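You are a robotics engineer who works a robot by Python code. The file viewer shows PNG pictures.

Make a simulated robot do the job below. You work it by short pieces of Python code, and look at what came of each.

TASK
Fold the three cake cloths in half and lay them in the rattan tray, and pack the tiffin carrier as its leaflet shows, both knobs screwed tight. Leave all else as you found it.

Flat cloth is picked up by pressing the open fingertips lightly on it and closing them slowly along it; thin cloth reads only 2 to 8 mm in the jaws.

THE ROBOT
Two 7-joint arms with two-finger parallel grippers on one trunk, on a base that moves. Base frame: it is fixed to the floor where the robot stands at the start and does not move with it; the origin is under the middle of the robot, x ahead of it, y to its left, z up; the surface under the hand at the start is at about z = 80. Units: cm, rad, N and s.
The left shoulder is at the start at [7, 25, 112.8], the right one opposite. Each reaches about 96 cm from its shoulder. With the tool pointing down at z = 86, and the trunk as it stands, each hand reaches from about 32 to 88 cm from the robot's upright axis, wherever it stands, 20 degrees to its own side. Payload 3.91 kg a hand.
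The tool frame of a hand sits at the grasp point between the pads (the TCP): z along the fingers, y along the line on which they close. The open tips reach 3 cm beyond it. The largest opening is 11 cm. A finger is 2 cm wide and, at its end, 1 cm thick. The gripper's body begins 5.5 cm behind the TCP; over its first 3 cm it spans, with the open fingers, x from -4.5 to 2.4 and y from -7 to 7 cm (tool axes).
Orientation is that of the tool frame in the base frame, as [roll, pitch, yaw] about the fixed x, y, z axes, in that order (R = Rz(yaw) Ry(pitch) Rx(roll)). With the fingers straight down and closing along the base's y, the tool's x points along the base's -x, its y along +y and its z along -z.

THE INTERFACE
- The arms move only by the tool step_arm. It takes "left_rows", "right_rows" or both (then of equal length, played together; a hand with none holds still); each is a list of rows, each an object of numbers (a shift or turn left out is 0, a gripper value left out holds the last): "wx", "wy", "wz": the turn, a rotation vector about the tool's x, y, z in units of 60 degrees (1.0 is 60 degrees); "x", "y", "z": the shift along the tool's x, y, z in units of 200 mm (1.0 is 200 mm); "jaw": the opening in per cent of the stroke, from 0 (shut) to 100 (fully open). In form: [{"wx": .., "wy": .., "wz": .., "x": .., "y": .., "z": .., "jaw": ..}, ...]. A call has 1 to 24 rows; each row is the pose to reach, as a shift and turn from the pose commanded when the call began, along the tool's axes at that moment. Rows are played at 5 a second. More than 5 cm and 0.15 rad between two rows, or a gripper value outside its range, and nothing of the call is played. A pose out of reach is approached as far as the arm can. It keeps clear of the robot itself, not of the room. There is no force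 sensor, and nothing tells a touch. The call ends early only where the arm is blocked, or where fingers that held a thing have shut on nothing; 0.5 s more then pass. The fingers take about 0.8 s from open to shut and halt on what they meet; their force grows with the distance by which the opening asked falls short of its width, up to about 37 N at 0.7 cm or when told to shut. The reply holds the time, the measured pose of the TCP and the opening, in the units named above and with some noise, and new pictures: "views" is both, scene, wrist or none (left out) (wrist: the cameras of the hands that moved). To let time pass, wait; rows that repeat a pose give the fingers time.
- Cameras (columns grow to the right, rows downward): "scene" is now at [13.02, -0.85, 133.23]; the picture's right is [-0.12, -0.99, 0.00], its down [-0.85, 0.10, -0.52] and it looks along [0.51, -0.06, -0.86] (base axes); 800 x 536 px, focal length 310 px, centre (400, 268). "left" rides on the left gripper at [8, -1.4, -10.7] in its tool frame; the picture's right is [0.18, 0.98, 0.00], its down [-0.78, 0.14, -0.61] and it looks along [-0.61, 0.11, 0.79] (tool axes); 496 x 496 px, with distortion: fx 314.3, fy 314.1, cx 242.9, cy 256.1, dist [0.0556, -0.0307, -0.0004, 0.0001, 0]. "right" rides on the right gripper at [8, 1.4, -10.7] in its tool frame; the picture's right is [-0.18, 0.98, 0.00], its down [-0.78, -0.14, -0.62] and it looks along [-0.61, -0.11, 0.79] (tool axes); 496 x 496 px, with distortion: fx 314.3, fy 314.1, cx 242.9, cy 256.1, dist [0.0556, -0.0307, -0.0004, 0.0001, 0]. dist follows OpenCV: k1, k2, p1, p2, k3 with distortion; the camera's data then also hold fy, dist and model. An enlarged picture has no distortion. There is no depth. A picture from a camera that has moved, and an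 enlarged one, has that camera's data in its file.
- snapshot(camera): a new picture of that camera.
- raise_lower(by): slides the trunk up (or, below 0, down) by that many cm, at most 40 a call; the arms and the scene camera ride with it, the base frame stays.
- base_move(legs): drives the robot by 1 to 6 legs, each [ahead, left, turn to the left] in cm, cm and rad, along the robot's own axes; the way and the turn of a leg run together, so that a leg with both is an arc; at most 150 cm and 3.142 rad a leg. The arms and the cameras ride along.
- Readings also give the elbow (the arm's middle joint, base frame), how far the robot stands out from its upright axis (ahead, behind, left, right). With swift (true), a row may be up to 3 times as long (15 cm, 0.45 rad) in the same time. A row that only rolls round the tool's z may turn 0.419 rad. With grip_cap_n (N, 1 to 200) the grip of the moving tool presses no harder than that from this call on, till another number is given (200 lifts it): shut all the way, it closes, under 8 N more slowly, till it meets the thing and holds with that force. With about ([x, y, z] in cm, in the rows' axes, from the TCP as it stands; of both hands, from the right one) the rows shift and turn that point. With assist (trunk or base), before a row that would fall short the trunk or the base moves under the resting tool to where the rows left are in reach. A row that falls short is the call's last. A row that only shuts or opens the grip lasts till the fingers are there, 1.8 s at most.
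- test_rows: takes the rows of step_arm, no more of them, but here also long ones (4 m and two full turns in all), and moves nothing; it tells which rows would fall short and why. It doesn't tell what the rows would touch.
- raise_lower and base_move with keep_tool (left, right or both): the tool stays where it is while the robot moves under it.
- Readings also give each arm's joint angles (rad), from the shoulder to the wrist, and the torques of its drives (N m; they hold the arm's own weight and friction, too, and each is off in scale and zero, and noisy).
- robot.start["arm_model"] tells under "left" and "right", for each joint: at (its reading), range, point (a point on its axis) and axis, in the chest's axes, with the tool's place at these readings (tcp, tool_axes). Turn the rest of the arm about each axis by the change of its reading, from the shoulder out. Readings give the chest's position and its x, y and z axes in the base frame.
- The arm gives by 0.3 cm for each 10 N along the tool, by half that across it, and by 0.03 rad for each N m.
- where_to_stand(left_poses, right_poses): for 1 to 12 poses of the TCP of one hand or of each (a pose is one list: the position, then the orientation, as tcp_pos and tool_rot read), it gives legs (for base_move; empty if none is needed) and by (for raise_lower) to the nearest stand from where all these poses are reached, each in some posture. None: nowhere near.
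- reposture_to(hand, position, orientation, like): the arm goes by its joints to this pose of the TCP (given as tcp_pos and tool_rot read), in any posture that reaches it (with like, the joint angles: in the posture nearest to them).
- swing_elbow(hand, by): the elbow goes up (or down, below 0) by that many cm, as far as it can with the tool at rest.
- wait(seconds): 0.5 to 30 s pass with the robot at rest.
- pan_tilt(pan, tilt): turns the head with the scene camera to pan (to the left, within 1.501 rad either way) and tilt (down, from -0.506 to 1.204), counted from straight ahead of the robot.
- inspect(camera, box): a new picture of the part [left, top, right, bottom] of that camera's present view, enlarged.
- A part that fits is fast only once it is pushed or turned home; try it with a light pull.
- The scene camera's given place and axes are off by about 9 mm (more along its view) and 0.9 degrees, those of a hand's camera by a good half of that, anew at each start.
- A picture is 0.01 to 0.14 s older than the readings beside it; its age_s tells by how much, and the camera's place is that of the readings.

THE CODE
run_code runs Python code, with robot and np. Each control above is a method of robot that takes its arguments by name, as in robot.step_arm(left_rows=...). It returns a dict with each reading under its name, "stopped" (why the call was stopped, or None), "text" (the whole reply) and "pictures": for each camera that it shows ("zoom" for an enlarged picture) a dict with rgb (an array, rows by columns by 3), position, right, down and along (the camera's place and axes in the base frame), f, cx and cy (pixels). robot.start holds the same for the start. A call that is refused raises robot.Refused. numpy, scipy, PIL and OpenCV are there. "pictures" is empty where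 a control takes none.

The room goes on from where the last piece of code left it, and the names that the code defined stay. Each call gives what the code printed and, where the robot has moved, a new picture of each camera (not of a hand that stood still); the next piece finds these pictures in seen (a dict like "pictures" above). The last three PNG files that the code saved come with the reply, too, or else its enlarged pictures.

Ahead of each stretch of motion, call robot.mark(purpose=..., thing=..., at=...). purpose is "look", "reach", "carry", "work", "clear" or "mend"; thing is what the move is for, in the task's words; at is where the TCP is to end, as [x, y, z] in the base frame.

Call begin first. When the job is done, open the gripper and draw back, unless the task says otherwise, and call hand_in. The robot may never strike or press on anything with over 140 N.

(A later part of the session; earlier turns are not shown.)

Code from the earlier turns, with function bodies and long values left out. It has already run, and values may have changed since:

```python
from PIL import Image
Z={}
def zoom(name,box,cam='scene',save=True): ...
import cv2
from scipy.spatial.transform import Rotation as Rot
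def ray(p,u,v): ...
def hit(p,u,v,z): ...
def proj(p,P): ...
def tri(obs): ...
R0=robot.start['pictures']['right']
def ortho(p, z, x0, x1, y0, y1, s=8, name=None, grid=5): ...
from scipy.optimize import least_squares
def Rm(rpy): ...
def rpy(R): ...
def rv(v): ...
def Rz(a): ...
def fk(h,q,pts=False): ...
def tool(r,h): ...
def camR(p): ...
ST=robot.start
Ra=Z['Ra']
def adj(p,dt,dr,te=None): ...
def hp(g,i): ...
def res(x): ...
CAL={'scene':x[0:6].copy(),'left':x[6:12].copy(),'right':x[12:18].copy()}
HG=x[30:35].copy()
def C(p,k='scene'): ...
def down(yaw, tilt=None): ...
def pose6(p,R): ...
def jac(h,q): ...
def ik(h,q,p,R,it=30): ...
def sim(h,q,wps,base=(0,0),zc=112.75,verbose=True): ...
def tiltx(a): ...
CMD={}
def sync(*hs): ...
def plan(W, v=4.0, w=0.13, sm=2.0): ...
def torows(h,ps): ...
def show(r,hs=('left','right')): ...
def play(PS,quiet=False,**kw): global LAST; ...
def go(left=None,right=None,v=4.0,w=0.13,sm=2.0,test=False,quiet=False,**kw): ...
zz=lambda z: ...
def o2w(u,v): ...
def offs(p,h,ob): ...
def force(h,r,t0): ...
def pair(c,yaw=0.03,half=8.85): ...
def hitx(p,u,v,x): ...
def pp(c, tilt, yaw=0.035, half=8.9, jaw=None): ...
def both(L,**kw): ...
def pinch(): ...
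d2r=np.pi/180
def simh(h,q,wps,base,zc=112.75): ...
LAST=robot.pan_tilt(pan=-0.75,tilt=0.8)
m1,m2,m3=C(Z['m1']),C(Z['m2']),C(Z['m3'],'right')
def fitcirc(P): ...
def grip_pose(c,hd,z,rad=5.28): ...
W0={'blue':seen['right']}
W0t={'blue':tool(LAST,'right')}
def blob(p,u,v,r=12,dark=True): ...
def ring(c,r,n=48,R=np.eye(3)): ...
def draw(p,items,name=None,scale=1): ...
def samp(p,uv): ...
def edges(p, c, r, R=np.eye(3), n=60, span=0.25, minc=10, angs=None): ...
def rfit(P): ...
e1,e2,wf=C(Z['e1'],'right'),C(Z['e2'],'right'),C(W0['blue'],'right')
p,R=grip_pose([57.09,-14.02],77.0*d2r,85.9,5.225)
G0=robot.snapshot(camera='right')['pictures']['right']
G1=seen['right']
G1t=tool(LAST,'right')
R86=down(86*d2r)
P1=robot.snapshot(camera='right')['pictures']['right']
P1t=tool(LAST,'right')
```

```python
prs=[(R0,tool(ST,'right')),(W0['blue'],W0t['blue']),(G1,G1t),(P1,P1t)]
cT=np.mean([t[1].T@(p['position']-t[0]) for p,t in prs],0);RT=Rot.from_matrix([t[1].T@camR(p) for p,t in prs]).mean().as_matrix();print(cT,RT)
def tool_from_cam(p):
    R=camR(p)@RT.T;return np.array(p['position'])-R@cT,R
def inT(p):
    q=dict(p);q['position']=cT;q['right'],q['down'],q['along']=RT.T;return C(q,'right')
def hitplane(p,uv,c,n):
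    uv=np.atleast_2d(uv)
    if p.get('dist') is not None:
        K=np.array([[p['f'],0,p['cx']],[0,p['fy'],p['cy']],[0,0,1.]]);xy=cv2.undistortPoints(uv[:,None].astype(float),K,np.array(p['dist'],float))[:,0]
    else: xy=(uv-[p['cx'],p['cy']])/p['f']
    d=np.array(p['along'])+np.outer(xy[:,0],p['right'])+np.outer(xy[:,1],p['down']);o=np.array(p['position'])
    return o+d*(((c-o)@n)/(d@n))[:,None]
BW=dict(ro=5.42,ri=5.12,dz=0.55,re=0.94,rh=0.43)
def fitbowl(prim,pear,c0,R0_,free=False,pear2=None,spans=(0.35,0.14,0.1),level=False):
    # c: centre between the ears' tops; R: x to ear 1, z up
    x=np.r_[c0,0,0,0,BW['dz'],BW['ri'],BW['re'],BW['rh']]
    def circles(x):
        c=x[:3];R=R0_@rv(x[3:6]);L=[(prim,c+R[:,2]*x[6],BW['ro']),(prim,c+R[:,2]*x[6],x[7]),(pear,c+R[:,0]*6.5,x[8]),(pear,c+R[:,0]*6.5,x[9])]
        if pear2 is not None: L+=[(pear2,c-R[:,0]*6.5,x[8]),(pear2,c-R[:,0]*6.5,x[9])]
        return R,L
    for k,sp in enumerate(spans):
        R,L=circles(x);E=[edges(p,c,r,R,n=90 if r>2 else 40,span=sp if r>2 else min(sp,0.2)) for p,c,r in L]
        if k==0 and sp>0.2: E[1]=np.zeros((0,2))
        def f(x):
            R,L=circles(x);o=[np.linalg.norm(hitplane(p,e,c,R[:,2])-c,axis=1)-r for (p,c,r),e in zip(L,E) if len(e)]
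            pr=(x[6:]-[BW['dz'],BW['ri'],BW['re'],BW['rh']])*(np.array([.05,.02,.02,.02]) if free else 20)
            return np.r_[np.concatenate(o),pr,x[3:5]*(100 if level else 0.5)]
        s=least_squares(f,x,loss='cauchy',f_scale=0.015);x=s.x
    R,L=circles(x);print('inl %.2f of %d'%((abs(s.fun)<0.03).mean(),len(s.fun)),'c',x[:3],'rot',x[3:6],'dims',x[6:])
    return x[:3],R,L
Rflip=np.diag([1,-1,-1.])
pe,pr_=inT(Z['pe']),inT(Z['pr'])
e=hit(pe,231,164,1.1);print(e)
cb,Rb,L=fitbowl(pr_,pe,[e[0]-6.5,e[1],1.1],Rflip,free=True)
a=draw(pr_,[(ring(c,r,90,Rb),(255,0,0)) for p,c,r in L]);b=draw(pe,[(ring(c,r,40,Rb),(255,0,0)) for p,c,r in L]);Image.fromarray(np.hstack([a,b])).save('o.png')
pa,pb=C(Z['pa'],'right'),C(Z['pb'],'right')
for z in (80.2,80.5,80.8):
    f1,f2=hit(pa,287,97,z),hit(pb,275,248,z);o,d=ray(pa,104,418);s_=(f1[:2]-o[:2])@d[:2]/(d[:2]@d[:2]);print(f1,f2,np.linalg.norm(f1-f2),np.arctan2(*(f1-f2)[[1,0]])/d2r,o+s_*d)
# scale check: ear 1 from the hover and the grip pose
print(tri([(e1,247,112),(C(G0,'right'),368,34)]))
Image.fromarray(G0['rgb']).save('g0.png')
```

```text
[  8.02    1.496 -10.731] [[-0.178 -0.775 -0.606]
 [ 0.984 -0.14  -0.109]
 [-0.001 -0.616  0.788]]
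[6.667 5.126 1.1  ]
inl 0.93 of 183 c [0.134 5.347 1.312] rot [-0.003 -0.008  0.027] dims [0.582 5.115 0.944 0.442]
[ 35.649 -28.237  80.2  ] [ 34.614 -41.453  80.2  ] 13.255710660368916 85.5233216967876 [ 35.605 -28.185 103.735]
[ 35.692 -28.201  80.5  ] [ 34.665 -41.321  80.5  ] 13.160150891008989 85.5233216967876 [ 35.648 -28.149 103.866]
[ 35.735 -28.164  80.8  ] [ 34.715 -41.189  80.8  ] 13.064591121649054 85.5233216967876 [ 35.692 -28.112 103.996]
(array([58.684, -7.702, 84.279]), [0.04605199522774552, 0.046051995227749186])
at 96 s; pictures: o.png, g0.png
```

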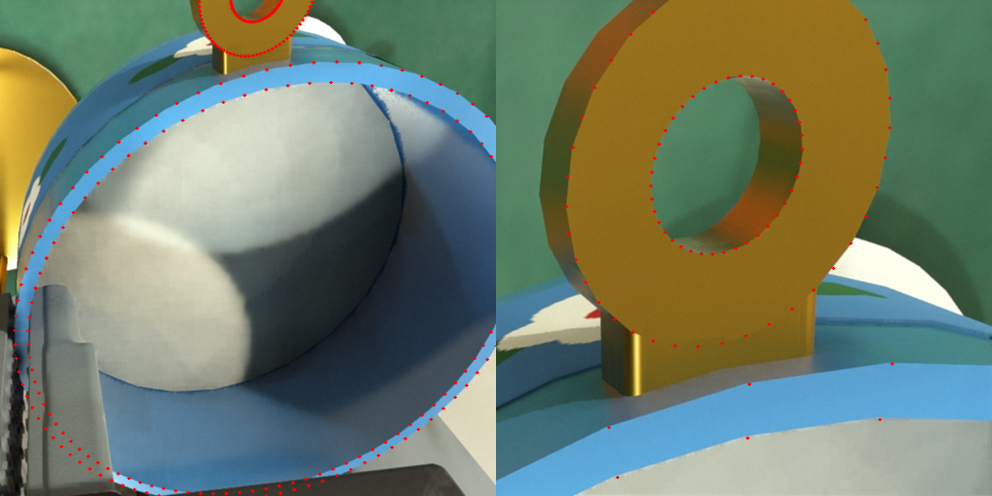

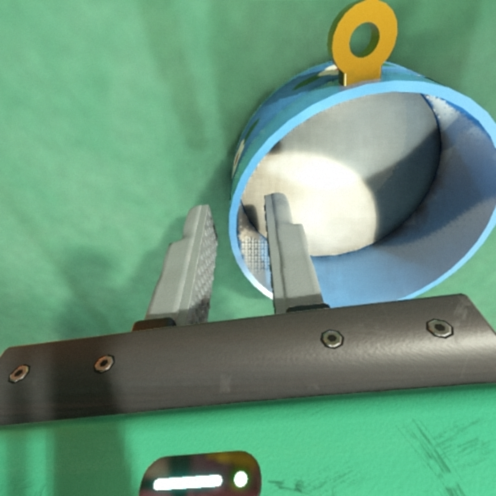

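```python
BW=dict(ro=5.5,ri=5.195,dz=0.59,re=0.958,rh=0.449,e=6.6)
def fitbowl(prim,pear,c0,R0_,pear2=None,spans=(0.35,0.14,0.1),level=False):
    x=np.r_[c0,0,0,0.]
    def circles(x):
        c=x[:3];R=R0_@rv(x[3:6]);L=[(prim,c+R[:,2]*BW['dz'],BW['ro']),(prim,c+R[:,2]*BW['dz'],BW['ri']),(pear,c+R[:,0]*BW['e'],BW['re']),(pear,c+R[:,0]*BW['e'],BW['rh'])]
        if pear2 is not None: L+=[(pear2,c-R[:,0]*BW['e'],BW['re']),(pear2,c-R[:,0]*BW['e'],BW['rh'])]
        return R,L
    for k,sp in enumerate(spans):
        R,L=circles(x);E=[edges(p,c,r,R,n=120 if r>2 else 40,span=sp if r>2 else min(sp,0.2)) for p,c,r in L]
        if sp>0.2: E[1]=np.zeros((0,2))
        def f(x):
            R,L=circles(x);o=[np.linalg.norm(hitplane(p,e,c,R[:,2])-c,axis=1)-r for (p,c,r),e in zip(L,E) if len(e)]
            return np.r_[np.concatenate(o),x[3:5]*(100 if level else 0.5)]
        s=least_squares(f,x,loss='cauchy',f_scale=0.015);x=s.x
    R,L=circles(x);print('inl %.2f of %d'%((abs(s.fun)<0.03).mean(),len(s.fun)),'c',x[:3],'rot',x[3:6])
    return x[:3],R,L
cb,Rb,L=fitbowl(pr_,pe,[0.01,5.41,1.49],Rb,spans=(.14,.1))
ROD=dict(c=np.array([35.165,-34.79]),hd=85.52*d2r,top=103.8)
def bowl_tool(z_ear,dx=(0,0),dh=0,lev=True):
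    Rw=Rz(ROD['hd']+dh);R=Rw@Rb.T
    return np.r_[ROD['c']+dx,z_ear]-R@cb,R
def syncc():
    CMD['right']=tool_from_cam(robot.snapshot(camera='right')['pictures']['right'])
print(tool_from_cam(P1),P1t);syncc()
p,R=bowl_tool(106.0);print(p,rpy(R))
r=go(right=[([p[0],p[1],111.5],R),(p,R)],v=[3,1.5],sm=1.5)
zoom('pe',[320,0,420,100],'right');zoom('s2',[465,175,550,250])
```

```text
inl 0.91 of 223 c [0.016 5.4   1.484] rot [-0.    -0.001 -0.   ]
(array([ 39.358, -30.993, 111.483]), array([[ 0.072,  0.997,  0.001],
       [ 0.997, -0.072, -0.002],
       [-0.002,  0.001, -1.   ]])) (array([ 39.35, -31.02, 111.48]), array([[ 0.072,  0.997,  0.   ],
       [ 0.997, -0.072, -0.002],
       [-0.002,  0.   , -1.   ]]))
[ 29.799 -34.223 107.499] [-3.139  0.009  1.465]
["right joints allow a turn about the tool's z of: [4.363, -1.571]"]
t 97.9 rows 8
r [ 29.82 -34.19 107.41] rot [-3.14   0.005  1.464] w 0.37 d [ 0.021  0.033 -0.089] dr [ 0.004 -0.002 -0.001] 
  q [1.585, 1.951, -1.41, 2.058, -1.499, 1.728, -1.356] elb [-7.01, -35.89, 120.59] tq [-1.41, -0.89, 6.98, 3.08, -0.59, 0.1, 0.22]
at 98 s; pictures: scene, right, pe.png, s2.png
```

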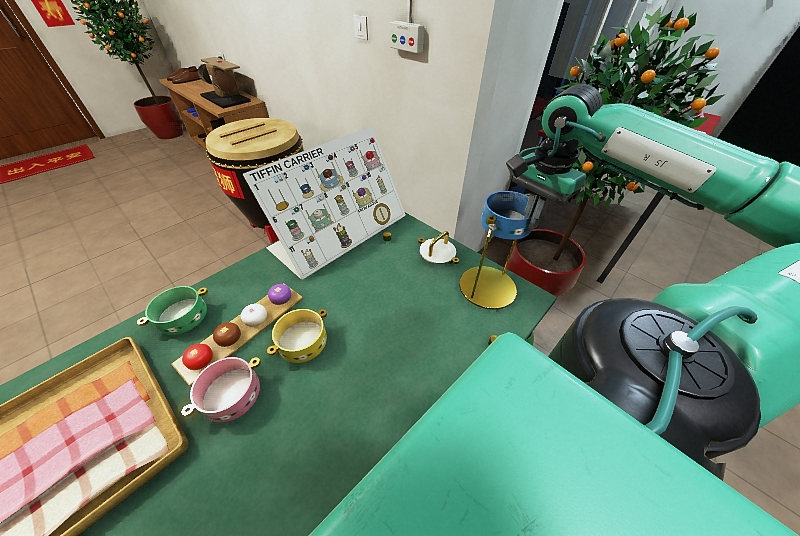

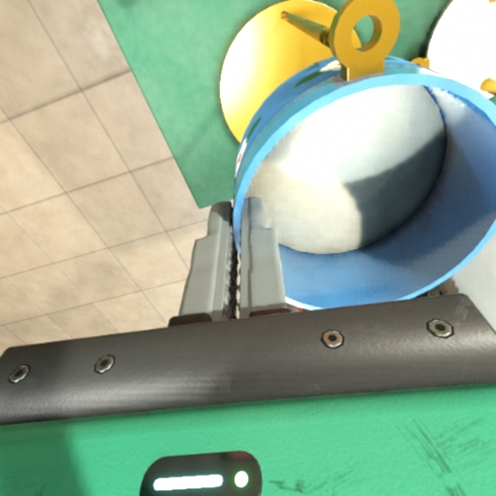

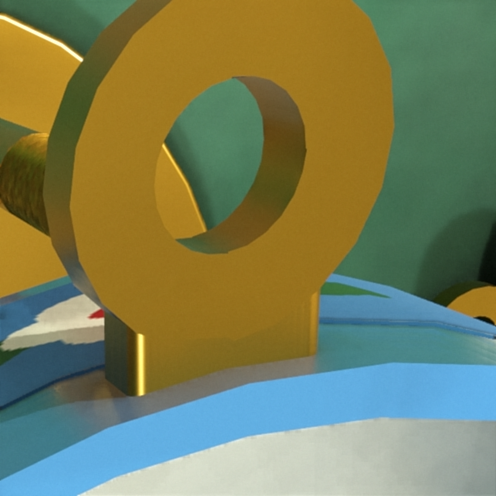

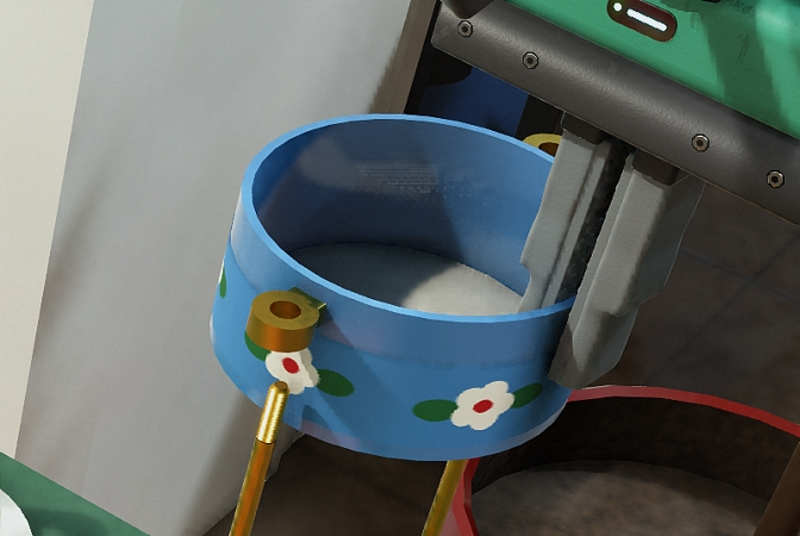

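```python
P2=robot.snapshot(camera='right')['pictures']['right'];P2t=tool_from_cam(P2)
zoom('pa2',[270,0,355,85],'right',save=False);zoom('feet2',[450,255,530,315],save=False)
def rods3(c,hd,z): 
    e=np.array([np.cos(hd),np.sin(hd)])*BW['e'];return np.r_[c+e,z],np.r_[c-e,z]
pa2=C(Z['pa2'],'right');r1,r2=rods3(ROD['c'],ROD['hd'],80.4)
it=[(np.vstack([ring(r1+zz(z),.3,16) for z in (0,8,14,18,21,23.4)]),(255,0,0))]
a=draw(pa2,it);Image.fromarray(np.hstack([a,Z['pa2']['rgb']])).save('o.png')
Image.fromarray(Z['s1b']['rgb']).save('s1b.png')
for k in ('tips','tips1','s2','feet','feet2','s1b','m1'): print(k,Z[k]['position'],np.round(Z[k]['along'],4).tolist(),Z[k]['f'],Z[k]['cx'],Z[k]['cy'])
Image.fromarray(np.hstack([Z['tips1']['rgb'][:,150:650],Z['feet2']['rgb'][:,150:650]])).save('o2.png')
```

```text
tips [ 11.33  20.71 142.61] [0.5052, -0.4766, -0.7195] 2767.3 -560.3 696.8
tips1 [ 11.24  20.63 142.42] [0.5057, -0.4761, -0.7194] 2767.3 -560.3 696.8
s2 [ 11.18  20.63 142.8 ] [0.5059, -0.4762, -0.7192] 2213.8 -368.3 664.6
feet [ 11.33  20.71 142.61] [0.5052, -0.4766, -0.7195] 2767.3 -404.0 116.1
feet2 [ 11.18  20.63 142.8 ] [0.5059, -0.4762, -0.7192] 2767.3 -404.0 116.1
s1b [ 11.24  20.63 142.42] [0.5057, -0.4761, -0.7194] 2075.5 -169.5 891.1
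m1 [ 11.4   20.87 142.76] [0.5049, -0.4773, -0.7192] 2372.0 553.1 214.4
at 98 s; pictures: o.png, s1b.png, o2.png
```

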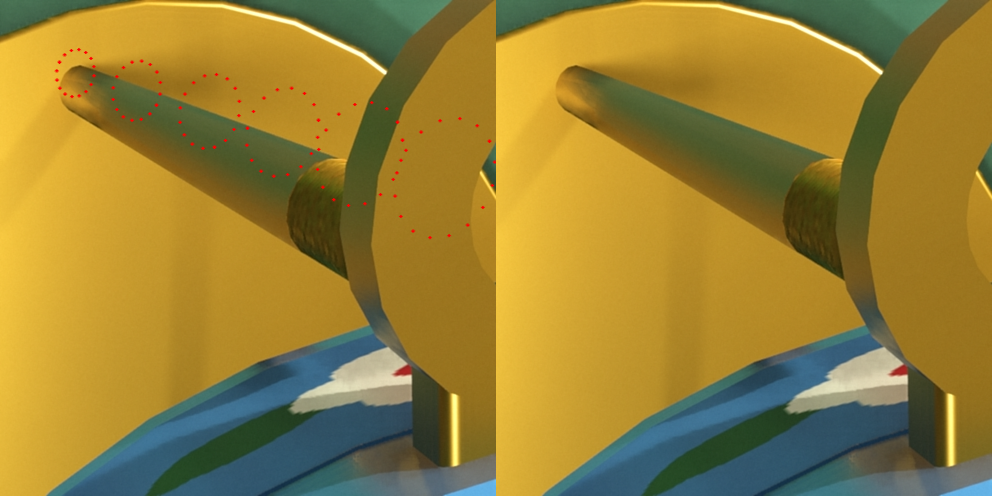

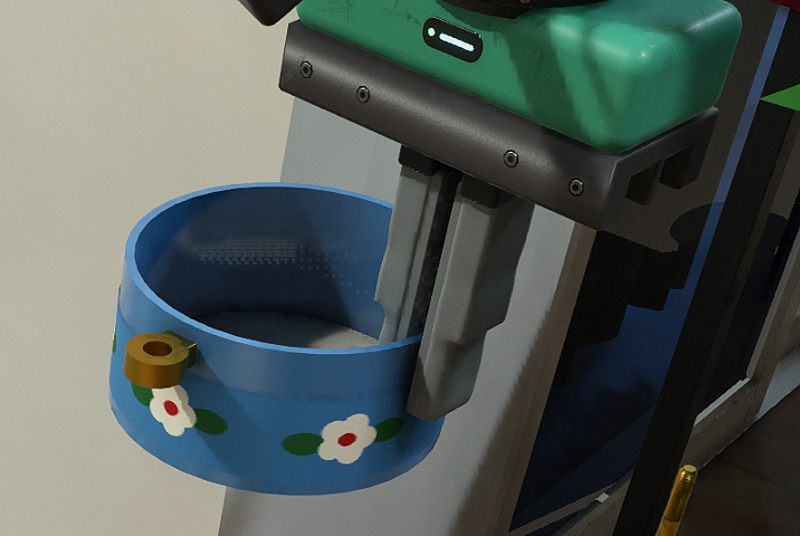

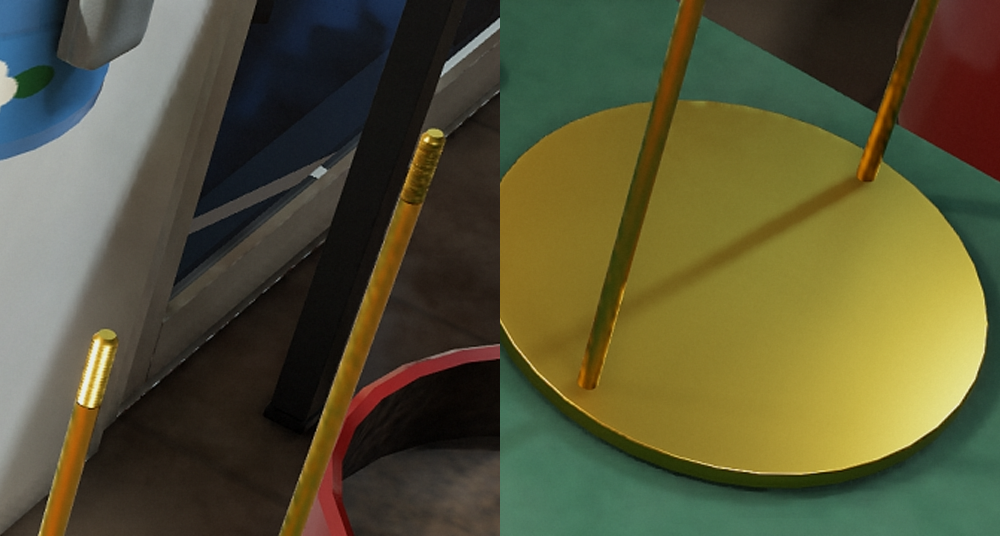

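```python
CALold={k:v.copy() for k,v in CAL.items()}
Rcam0=camR(pe);pcam0=np.array(pe['position'])
def tocam(P): return (np.array(P)-pcam0)@Rcam0
E1c,E2c=tocam(cb+Rb[:,0]*6.6),tocam(cb-Rb[:,0]*6.6);Rbc=Rcam0.T@Rb;cbc=tocam(cb)
POS={'m3':tool_from_cam(Z['m3']),'h':tool_from_cam(Z['e1']),'1':tool_from_cam(P1),'2':P2t};PK=list(POS)
s2=Z['s2'];s1b=Z['s1b']
rimpts={'2':(s2,[(243,184),(380,113),(300,131),(480,130),(440,322),(520,315),(350,304),(262,238)]),'1':(s1b,[(124,256),(265,183),(190,191),(340,190),(320,354),(390,348),(230,340),(143,295)])}
def unpack(x):
    return dict(sc=x[0:6],wc=x[6:12],te={k:x[12+6*i:18+6*i] for i,k in enumerate(PK)},rod=x[36:42],bl=x[42:46],g=x[46:51],X=x[51:].reshape(-1,3))
def mk(u):
    SC=lambda p:adj(p,u['sc'][:3],u['sc'][3:])
    WC=lambda p,k:adj(p,u['wc'][:3],u['wc'][3:],(POS[k][0],u['te'][k][:3],u['te'][k][3:]))
    return SC,WC
lm=[((402,299),(160,171)),((461,257),(171,244)),((296,188),(403,88)),((391,121),(408,224)),((482,48),(424,347)),((568,77),(345,388))]
def linedist(p,uv,P):
    o,d=ray(p,*uv);n=np.cross(d,[0,0,1.]);n/=np.linalg.norm(n);return (P-o)@n
def res(x,det=False):
    u=unpack(x);SC,WC=mk(u);r={};rod=u['rod']
    F=rods3(rod[:2],rod[2],rod[3]);Tp=rods3(rod[:2],rod[2],rod[4]);Th=rods3(rod[:2],rod[2],rod[5]);Eb=rods3(u['bl'][:2],u['bl'][2],u['bl'][3])
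    def ob(n,p,P,uv,s=1.5): r[n]=(proj(p,P)-uv)/s
    for k,a,b in [('tips',(258,342),(585,141)),('tips1',(256,334),(584,134))]:
        p=SC(Z[k]);ob(k+'1',p,Tp[0],a);ob(k+'2',p,Tp[1],b)
    p=SC(Z['tips']);ob('th1',p,Th[0],(239,408),2.5);ob('th2',p,Th[1],(563,203),2.5)
    ob('s2t',SC(s2),Tp[0],(281,386));ob('s1t',SC(s1b),Tp[1],(689,469))
    for k,a,b in [('feet',(242,380),(520,173)),('feet2',(239,383),(517,176))]:
        p=SC(Z[k]);ob(k+'1',p,F[0],a);ob(k+'2',p,F[1],b)
    p=SC(Z['m1']);ob('m1a',p,Eb[0],(202,301));ob('m1b',p,Eb[1],(538,162))
    ob('ha',WC(Z['e1'],'h'),Eb[0],(247,112),2);ob('hb',WC(W0['blue'],'h'),Eb[1],(329,244.5),.7)
    p=WC(Z['pa'],'1');ob('paf',p,F[0],(287,97),2);ob('pat',p,Tp[0],(104,418));ob('pbf',WC(Z['pb'],'1'),F[1],(275,248),2.5)
    p=WC(Z['pa2'],'2');ob('pa2f',p,F[0],(81,90),2.5);ob('pa2th',p,Th[0],(327,210),5)
    r['shaft']=np.array([linedist(p,(320,156),F[0])+linedist(p,(295,246),F[0])])/0.03
    for k,s_,bl,e1_ in [('1',s1b,[(576,187),(510,158),(363,94),(306,70)],(156,348)),('2',s2,[(776,179),(701,143),(531,60),(465,29)],(285,310))]:
        p=SC(s_);w=WC(P1 if k=='1' else P2,k);Rw=camR(w);o=np.array(w['position']);te=u['te'][k]
        for i in range(4): ob('b%s%d'%(k,i),p,POS[k][0]+te[:3]+rv(te[3:])@POS[k][1]@hp(u['g'],'b%d'%i),bl[i])
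        ob('e1'+k,p,o+Rw@E1c,e1_)
        if k=='2': ob('e2',p,o+Rw@E2c,(549,148),3)
        Rw_=Rw@Rbc;c=o+Rw@cbc+Rw_[:,2]*BW['dz']
        r['rim'+k]=(np.linalg.norm(hitplane(p,np.array(rimpts[k][1],float),c,Rw_[:,2])-c,axis=1)-5.5)/0.08
    w=adj(dict(R0,position=cT,right=RT[:,0],down=RT[:,1],along=RT[:,2]),u['wc'][:3],u['wc'][3:])
    for i,uv in enumerate([(19,373),(104,363),(332,338),(440,327)]): ob('wb%d'%i,w,hp(u['g'],'b%d'%i),uv,1.2)
    w2=adj(dict(Ra,position=cT,right=RT[:,0],down=RT[:,1],along=RT[:,2]),u['wc'][:3],u['wc'][3:])
    ob('mn',w2,hp(u['g'],'mn'),(205,360),4);ob('mf',w2,hp(u['g'],'mf'),(228,408),4);ob('pn',w,hp(u['g'],'pn'),(358,179),3)
    p=SC(Z['m2']);w=WC(Z['m3'],'m3')
    for i,(a,b) in enumerate(lm): ob('la%d'%i,p,u['X'][i],a,2);ob('lb%d'%i,w,u['X'][i],b,2)
    r['lz']=np.array([u['X'][0,2]-u['bl'][3],u['X'][1,2]-u['bl'][3]])/0.05
    r['psc']=(u['sc']-CALold['scene'])/[1.5,1.5,1.5,.03,.03,.03];r['pwc']=(u['wc']-CALold['right'])/[.15,.15,.2,.005,.005,.005];r['pg']=(u['g']-HG)/0.08
    sg=np.array([.2,.2,.2,.005,.005,.005])
    for k in PK: r['pte'+k]=u['te'][k]/sg
    r['d12']=(u['te']['1']-u['te']['2'])/(sg*.45);r['d1h']=(u['te']['1']-u['te']['h'])/(sg*.8)
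    return r if det else np.concatenate(list(r.values()))
x0=np.r_[CAL['scene'],CAL['right'],np.zeros(24),[35.15,-34.9,85.5*d2r,80.4,103.2,101.3],[57.1,-14.1,77*d2r,84.5],HG,np.concatenate([tri([(m2,*a),(m3,*b)])[0] for a,b in lm])]
s=least_squares(res,x0,loss='soft_l1');U=unpack(s.x)
for k,v in U.items():print(k,v)
print({k:v.round(1).tolist() for k,v in res(s.x,True).items() if abs(v).max()>1.2})
def gap(x):
    u=unpack(x);SC,WC=mk(u);w=WC(P2,'2');Rw=camR(w);o=np.array(w['position']);Tp=rods3(u['rod'][:2],u['rod'][2],u['rod'][4])
    return np.r_[Tp[0]-(o+Rw@E1c),Tp[1]-(o+Rw@E2c)]
g=gap(s.x);J=np.array([(gap(s.x+1e-5*e)-g)/1e-5 for e in np.eye(len(s.x))]).T;cov=np.linalg.inv(s.jac.T@s.jac);print('rod-ear',g,'sd',np.sqrt(np.diag(J@cov@J.T)))
```

```text
sc [-0.886 -0.28  -0.733  0.013  0.015  0.003]
wc [ 0.194 -0.223  0.302 -0.006 -0.004 -0.003]
te {'m3': array([ 0.05 , -0.196,  0.047, -0.004, -0.001,  0.   ]), 'h': array([ 0.014, -0.031,  0.032, -0.   ,  0.003,  0.002]), '1': array([-0.029,  0.044, -0.043,  0.   ,  0.005,  0.003]), '2': array([-0.031,  0.138, -0.044,  0.001,  0.006,  0.003])}
rod [ 34.792 -34.956   1.498  80.446 103.258 101.291]
bl [ 57.028 -14.21    1.35   84.615]
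g [ 2.292 -6.243  2.529  4.615  0.928]
X [[54.172 21.016 84.614]
 [54.301 17.161 84.616]
 [67.081 22.371 83.592]
 [67.979 15.478 83.588]
 [69.624  7.656 83.754]
 [65.688  3.684 80.482]]
{'e11': [0.0, 1.6], 'rim1': [0.1, -0.6, 1.3, -0.7, 0.4, 0.0, 0.4, 0.9], 'e2': [1.3, 1.7], 'rim2': [-0.4, 0.9, -1.9, -2.0, 1.4, -2.5, 3.6, -0.6]}
rod-ear [-0.349 -0.315 -2.61  -0.318 -0.318 -2.617] sd [0.028 0.029 0.04  0.054 0.029 0.046]
at 98 s; pictures: none, as the robot has not moved
```

```python
CAL['scene']=U['sc'].copy()
syncc();p,R=CMD['right']
r=go(right=[(p+[-0.335,-0.316,-1.4],R)],v=0.8,sm=1)
P3=robot.snapshot(camera='right')['pictures']['right'];print(tool_from_cam(P3)[0]-p)
zoom('pe',[320,0,420,100],'right');zoom('s3',[475,190,540,245]);zoom('pa3',[270,0,355,85],'right',save=False)
```

```text
["right joints allow a turn about the tool's z of: [4.363, -1.571]"]
t 98.8 rows 3
r [ 29.47 -34.58 106.04] rot [-3.14   0.005  1.462] w 0.37 d [-0.039 -0.077  0.028] dr [ 0.001 -0.    -0.001] 
  q [1.571, 1.967, -1.438, 2.059, -1.515, 1.688, -1.372] elb [-7.48, -35.7, 120.8] tq [-1.55, -1.69, 6.58, 3.2, -0.5, 0.24, 0.1]
[-0.366 -0.386 -1.374]
at 99 s; pictures: scene, right, pe.png, s3.png
```

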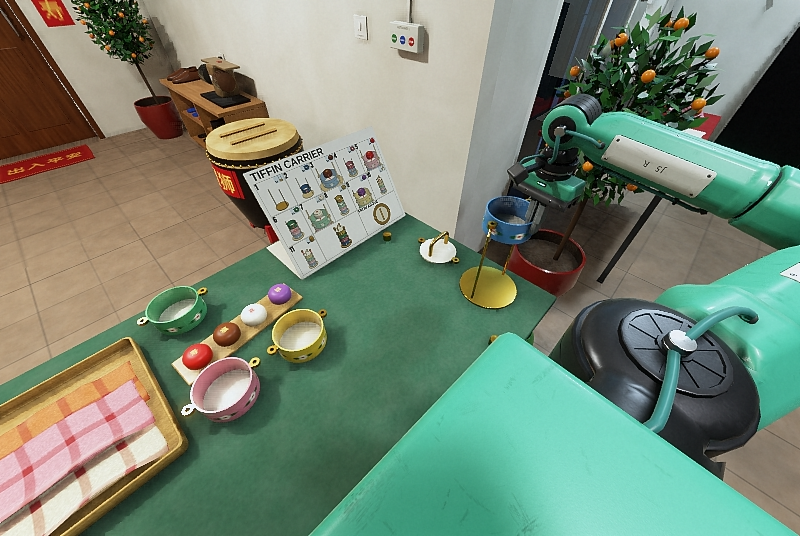

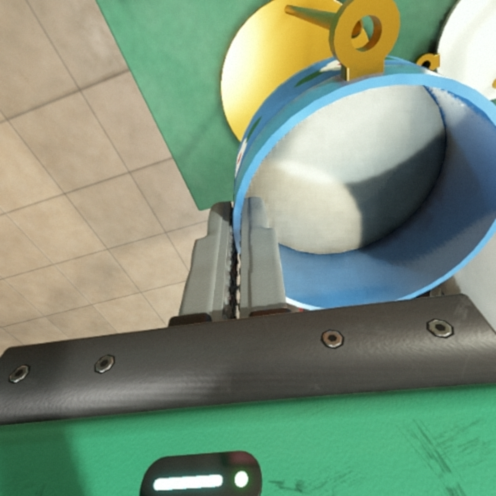

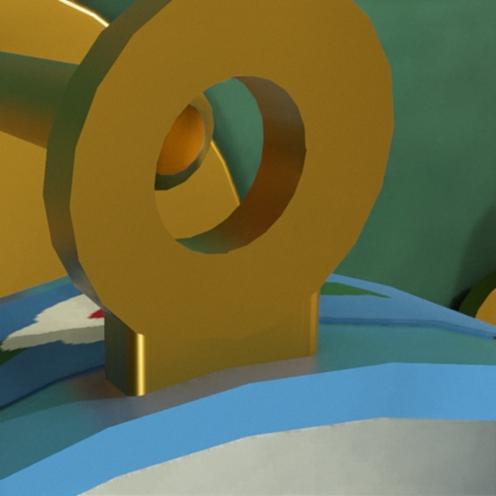

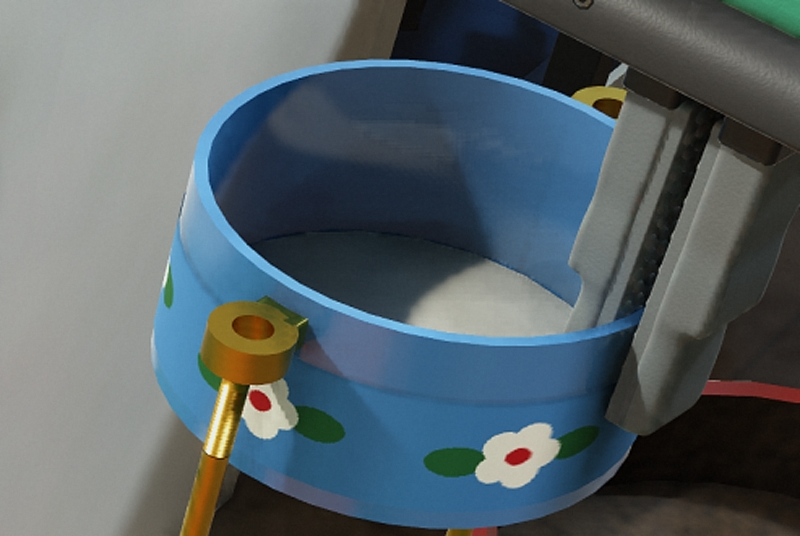

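```python
pe=inT(Z['pe']);E1=cb+Rb[:,0]*6.6
tip=hit(pe,176,140,E1[2]+1.24);d=tip-E1;print('tool-frame tip-ear',d)
dw=CMD['right'][1]@np.r_[d[:2],0];print(dw)
tq0={'right':np.array(LAST['right_joint torques'])}
p,R=CMD['right']
if np.linalg.norm(dw)<0.16:
    p=p+dw*0.7
    r=go(right=[(p+zz(-0.3),R),(p+zz(-2.6),R)],v=[.4,.6],sm=1);print(force('right',r,tq0['right']))
    zoom('pe',[320,0,420,100],'right');zoom('s3',[470,195,545,260])
```

```text
tool-frame tip-ear [0.077 0.008 1.24 ]
[ 0.016  0.076 -0.   ]
["right joints allow a turn about the tool's z of: [4.363, -1.571]"]
t 100.3 rows 6
r [ 29.46 -34.45 103.48] rot [-3.14   0.007  1.462] w 0.37 d [-0.06   0.     0.068] dr [-0.001 -0.    -0.001] 
  q [1.543, 1.974, -1.492, 2.07, -1.543, 1.613, -1.37] elb [-7.8, -35.7, 120.99] tq [-2.06, -0.09, 6.19, 3.27, -0.55, 0.06, 0.1]
[ 3.014  0.556 -0.096]
at 100 s; pictures: scene, right, pe.png, s3.png
```

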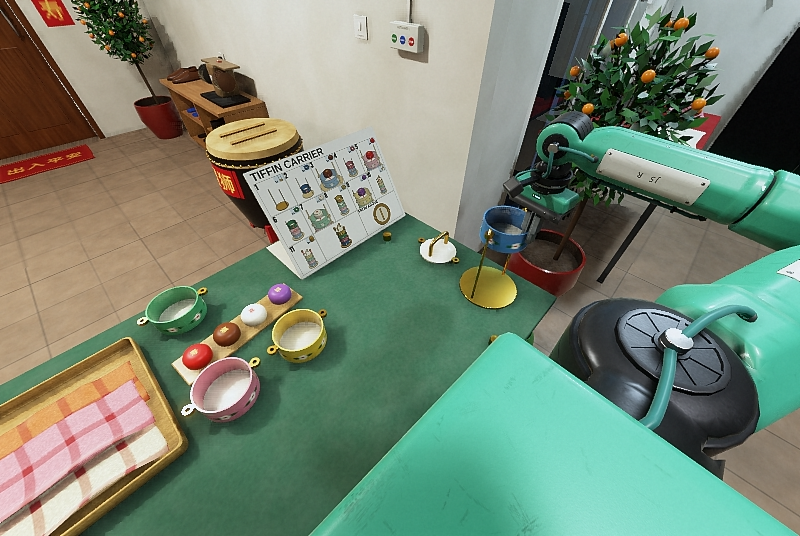

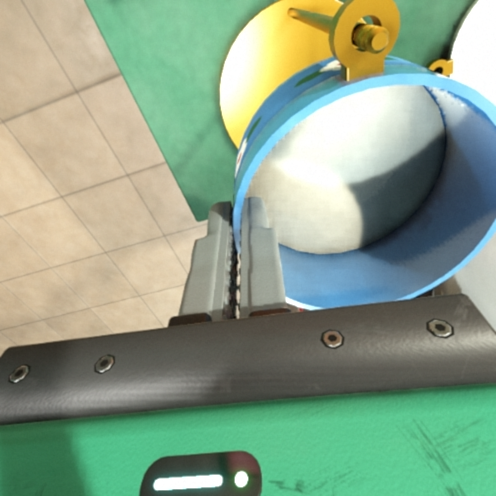

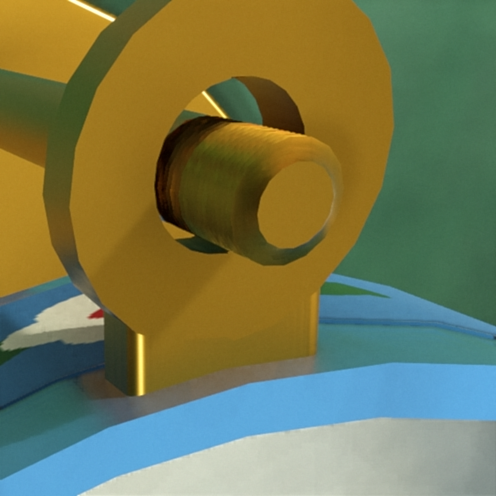

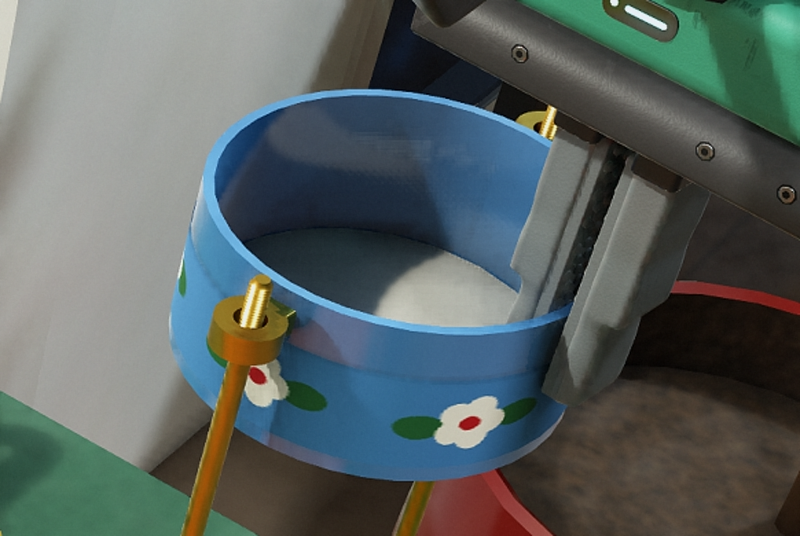

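```python
INS={'blue':dict(tool=tool_from_cam(robot.snapshot(camera='right')['pictures']['right']),cb=cb.copy(),Rb=Rb.copy())}
p,R=CMD['right']
r=go(right=[([p[0],p[1],95.5],R)],v=1.6,sm=1.5);print(force('right',r,tq0['right']))
zoom('pe',[300,0,496,196],'right');zoom('s3',[450,190,570,310])
```

```text
["right joints allow a turn about the tool's z of: [4.363, -1.571]"]
t 102.2 rows 7
r [ 29.46 -34.52  95.59] rot [-3.14   0.009  1.462] w 0.37 d [-0.06 -0.07  0.09] dr [-0.003  0.    -0.001] 
  q [1.478, 1.958, -1.669, 2.058, -1.635, 1.393, -1.363] elb [-7.21, -35.89, 121.39] tq [-1.66, 0.85, 6.13, 4.4, -0.49, 0.11, 0.13]
[ 5.881 -1.541 -4.073]
at 102 s; pictures: scene, right, pe.png, s3.png
```

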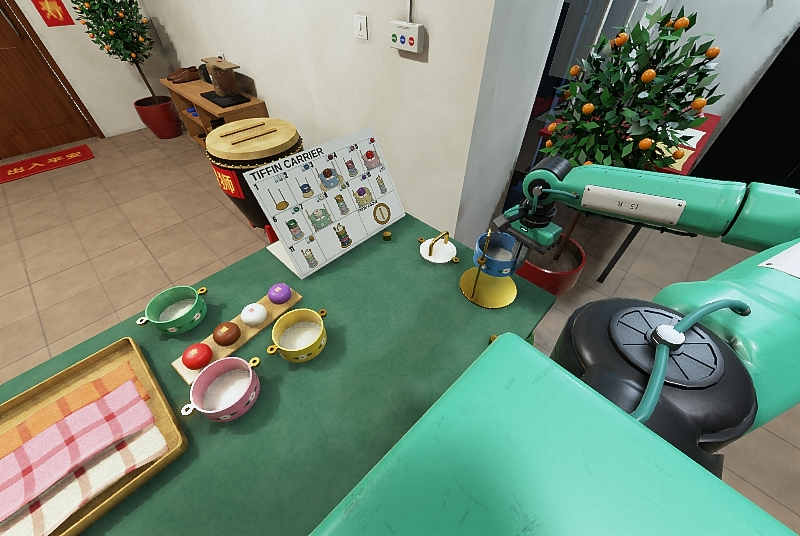

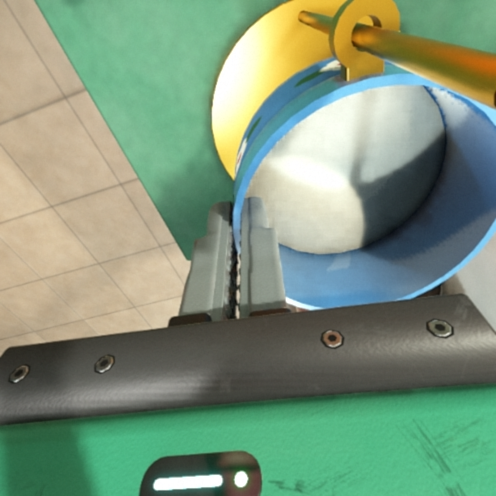

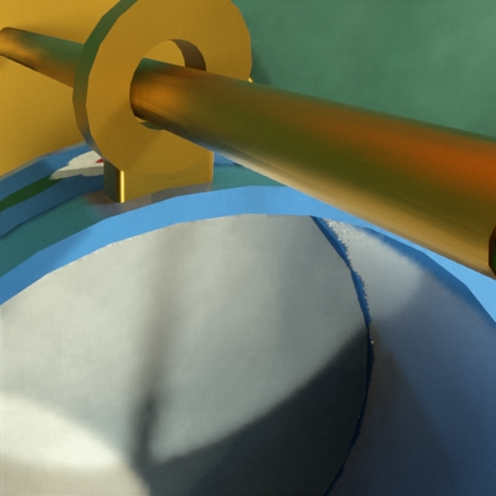

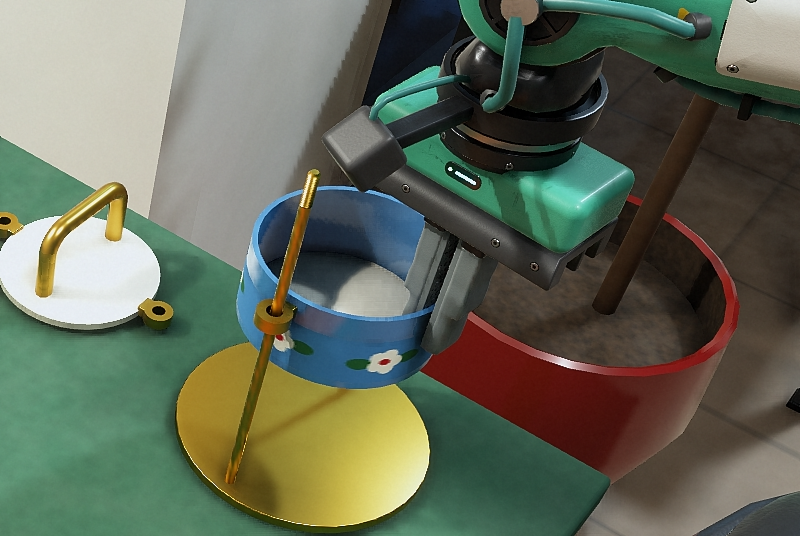

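```python
p,R=CMD['right']
r=go(right=[([p[0],p[1]-0.06,87.6],R)],v=1.8,sm=1.5,quiet=True)
tq0={'right':np.array(LAST['right_joint torques'])}
r=go(right=[([p[0],p[1]-0.06,86.35],R)],v=0.5,sm=0.5);print(force('right',r,tq0['right']))
zoom('pe',[300,0,496,196],'right');zoom('s3',[450,215,560,320])
```

```text
["right joints allow a turn about the tool's z of: [4.363, -1.571]"]
["right joints allow a turn about the tool's z of: [4.363, -1.571]"]
t 104.6 rows 3
r [ 29.46 -34.55  86.71] rot [3.138 0.009 1.462] w 0.37 d [-0.06 -0.04  0.36] dr [-0.003 -0.005 -0.001] 
  q [1.445, 1.881, -1.897, 1.99, -1.737, 1.145, -1.328] elb [-4.41, -36.79, 121.3] tq [-1.68, 0.53, 4.12, 4.07, -0.25, 0.32, 0.14]
[-2.599  0.925  9.532]
at 105 s; pictures: scene, right, pe.png, s3.png
```

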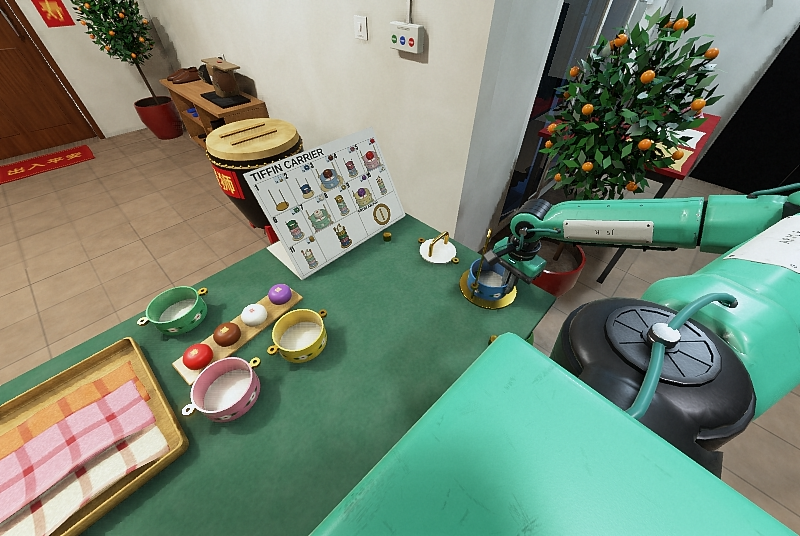

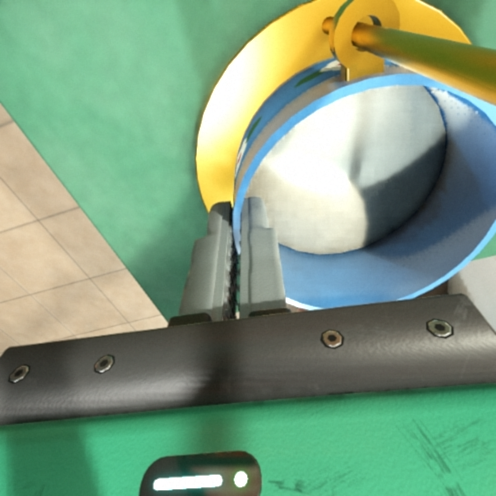

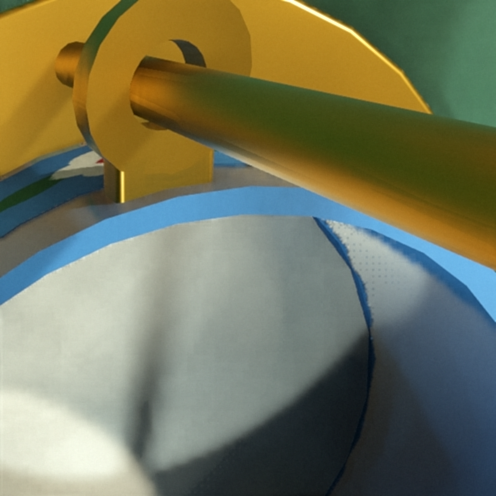

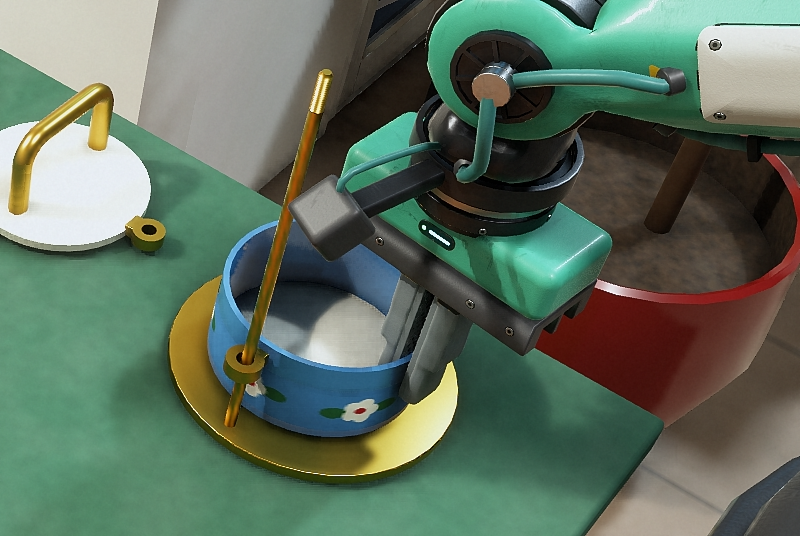

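```python
robot.mark(purpose="clear",thing="blue tier of the tiffin carrier",at=[29.5,-34.5,109])
p,R=CMD['right']
o,d=ray(C(Z['s3']),488,88);Wc=np.array([29.46,-34.55,105.7]);print('clip',o+d*(Wc[2]-o[2])/d[2]-Wc)
r=go(right=[(p+zz(0.3),R,18)],sm=0,quiet=True)
r=go(right=[([p[0],p[1],108.5],R,18)],v=3.5,sm=1.5,quiet=True)
robot.mark(purpose="reach",thing="brown cake",at=[67.1,22.4,84.3])
R61=down(61*d2r)
r=go(right=[([34,-28,111],R,25),([64,18,101],R61,68),([67.1,22.4,92],R61,68)],v=[3.5,4.6,3.5],sm=2)
zoom('ck',[130,40,380,290],'right');zoom('s3',[440,190,560,320])
```

```text
clip [-0.447  5.486  0.   ]
["right joints allow a turn about the tool's z of: [4.363, -1.571]"]
["right joints allow a turn about the tool's z of: [4.363, -1.571]"]
["right joints allow a turn about the tool's z of: [3.142, -2.793]"]
t 112.2 rows 20
r [67.   22.46 91.97] rot [3.14  0.002 1.064] w 7.48 d [-0.1   0.06 -0.03] dr [-0.003 -0.    -0.001] 
  q [1.4, 0.279, -1.539, 1.272, -1.728, 1.506, -0.073] elb [44.6, -7.41, 113.9] tq [23.4, -1.51, 6.4, 5.17, -0.58, 0.23, 0.22]
at 112 s; pictures: scene, right, ck.png, s3.png
```

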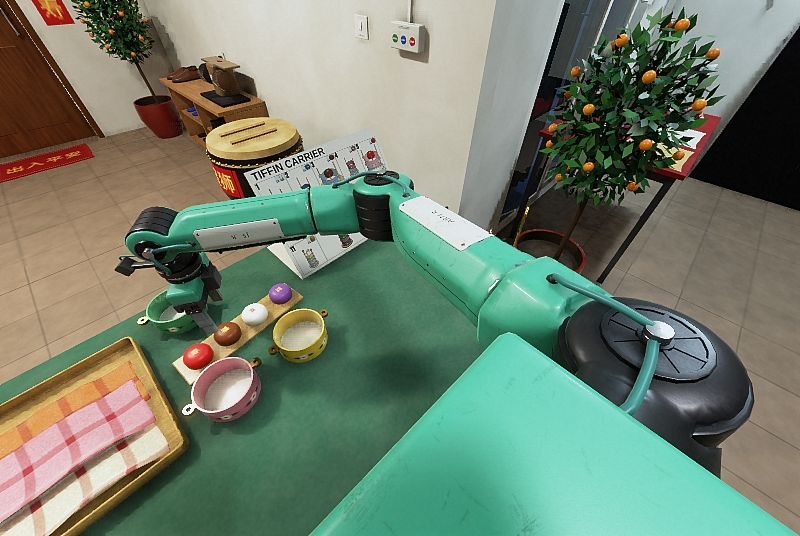

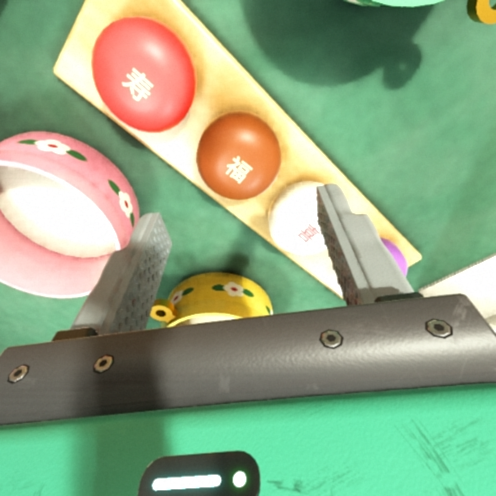

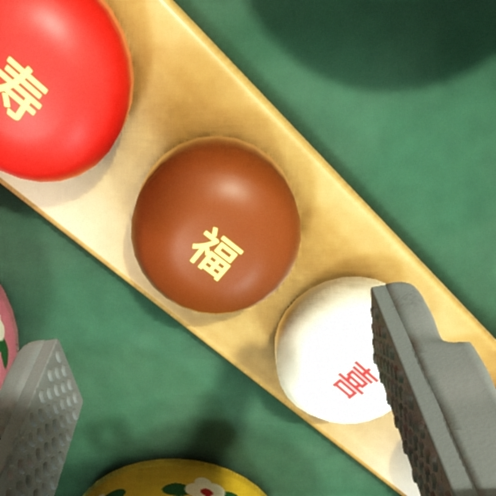

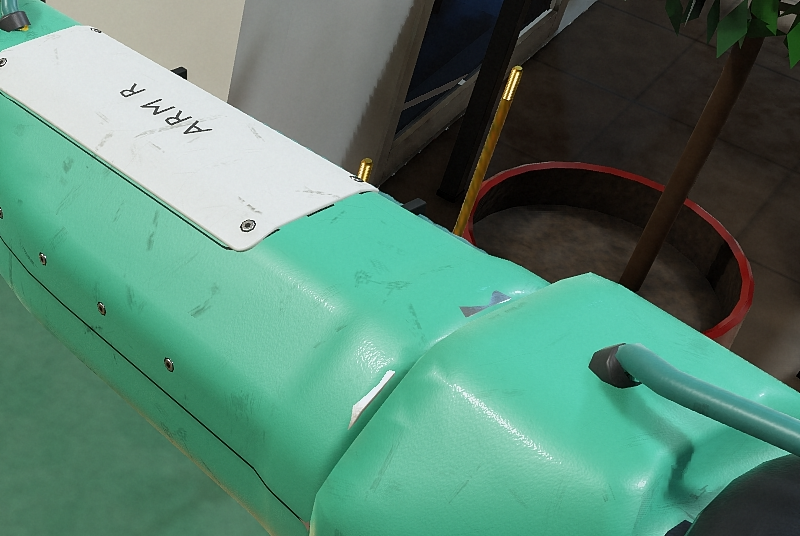

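```python
CAL['right2']=U['wc'].copy()
ck=C(Z['ck'],'right2');c=hit(ck,216,224.5,82.1);print(c,hit(ck,217,253,83.6),np.linalg.norm(hit(ck,132,224,82.1)-hit(ck,300,224,82.1)))
print('tips',[hit(C(Z['s3']),*uv,103.258) for uv in [(367,162),(517,70)]],rods3(U['rod'][:2],U['rod'][2],103.258))
syncc()
r=go(right=[([c[0],c[1],87],R61),([c[0],c[1],84.15],R61)],v=[2.2,1.5],sm=1.5,quiet=True)
r=go(right=[(None,None,40)],sm=0.5,grip_cap_n=4)
zoom('ck',[130,90,380,340],'right')
```

```text
[67.329 22.977 82.1  ] [67.15  22.686 83.6  ] 5.490982768766201
tips [array([ 35.241, -28.252, 103.258]), array([ 34.261, -41.351, 103.258])] (array([ 35.272, -28.373, 103.258]), array([ 34.312, -41.539, 103.258]))
["right joints allow a turn about the tool's z of: [3.142, -2.793]"]
["right joints allow a turn about the tool's z of: [3.142, -2.793]"]
t 115.6 rows 2
r [67.3  22.83 84.17] rot [-3.135  0.004  1.065] w 5.39 d [-0.029 -0.147  0.02 ] dr [-0.     0.008  0.   ] 
  q [1.304, 0.237, -1.581, 1.168, -1.778, 1.403, -0.12] elb [44.21, -5.72, 110.09] tq [24.22, -2.5, 5.88, 5.1, -0.47, 0.18, 0.19]
at 116 s; pictures: scene, right, ck.png
```

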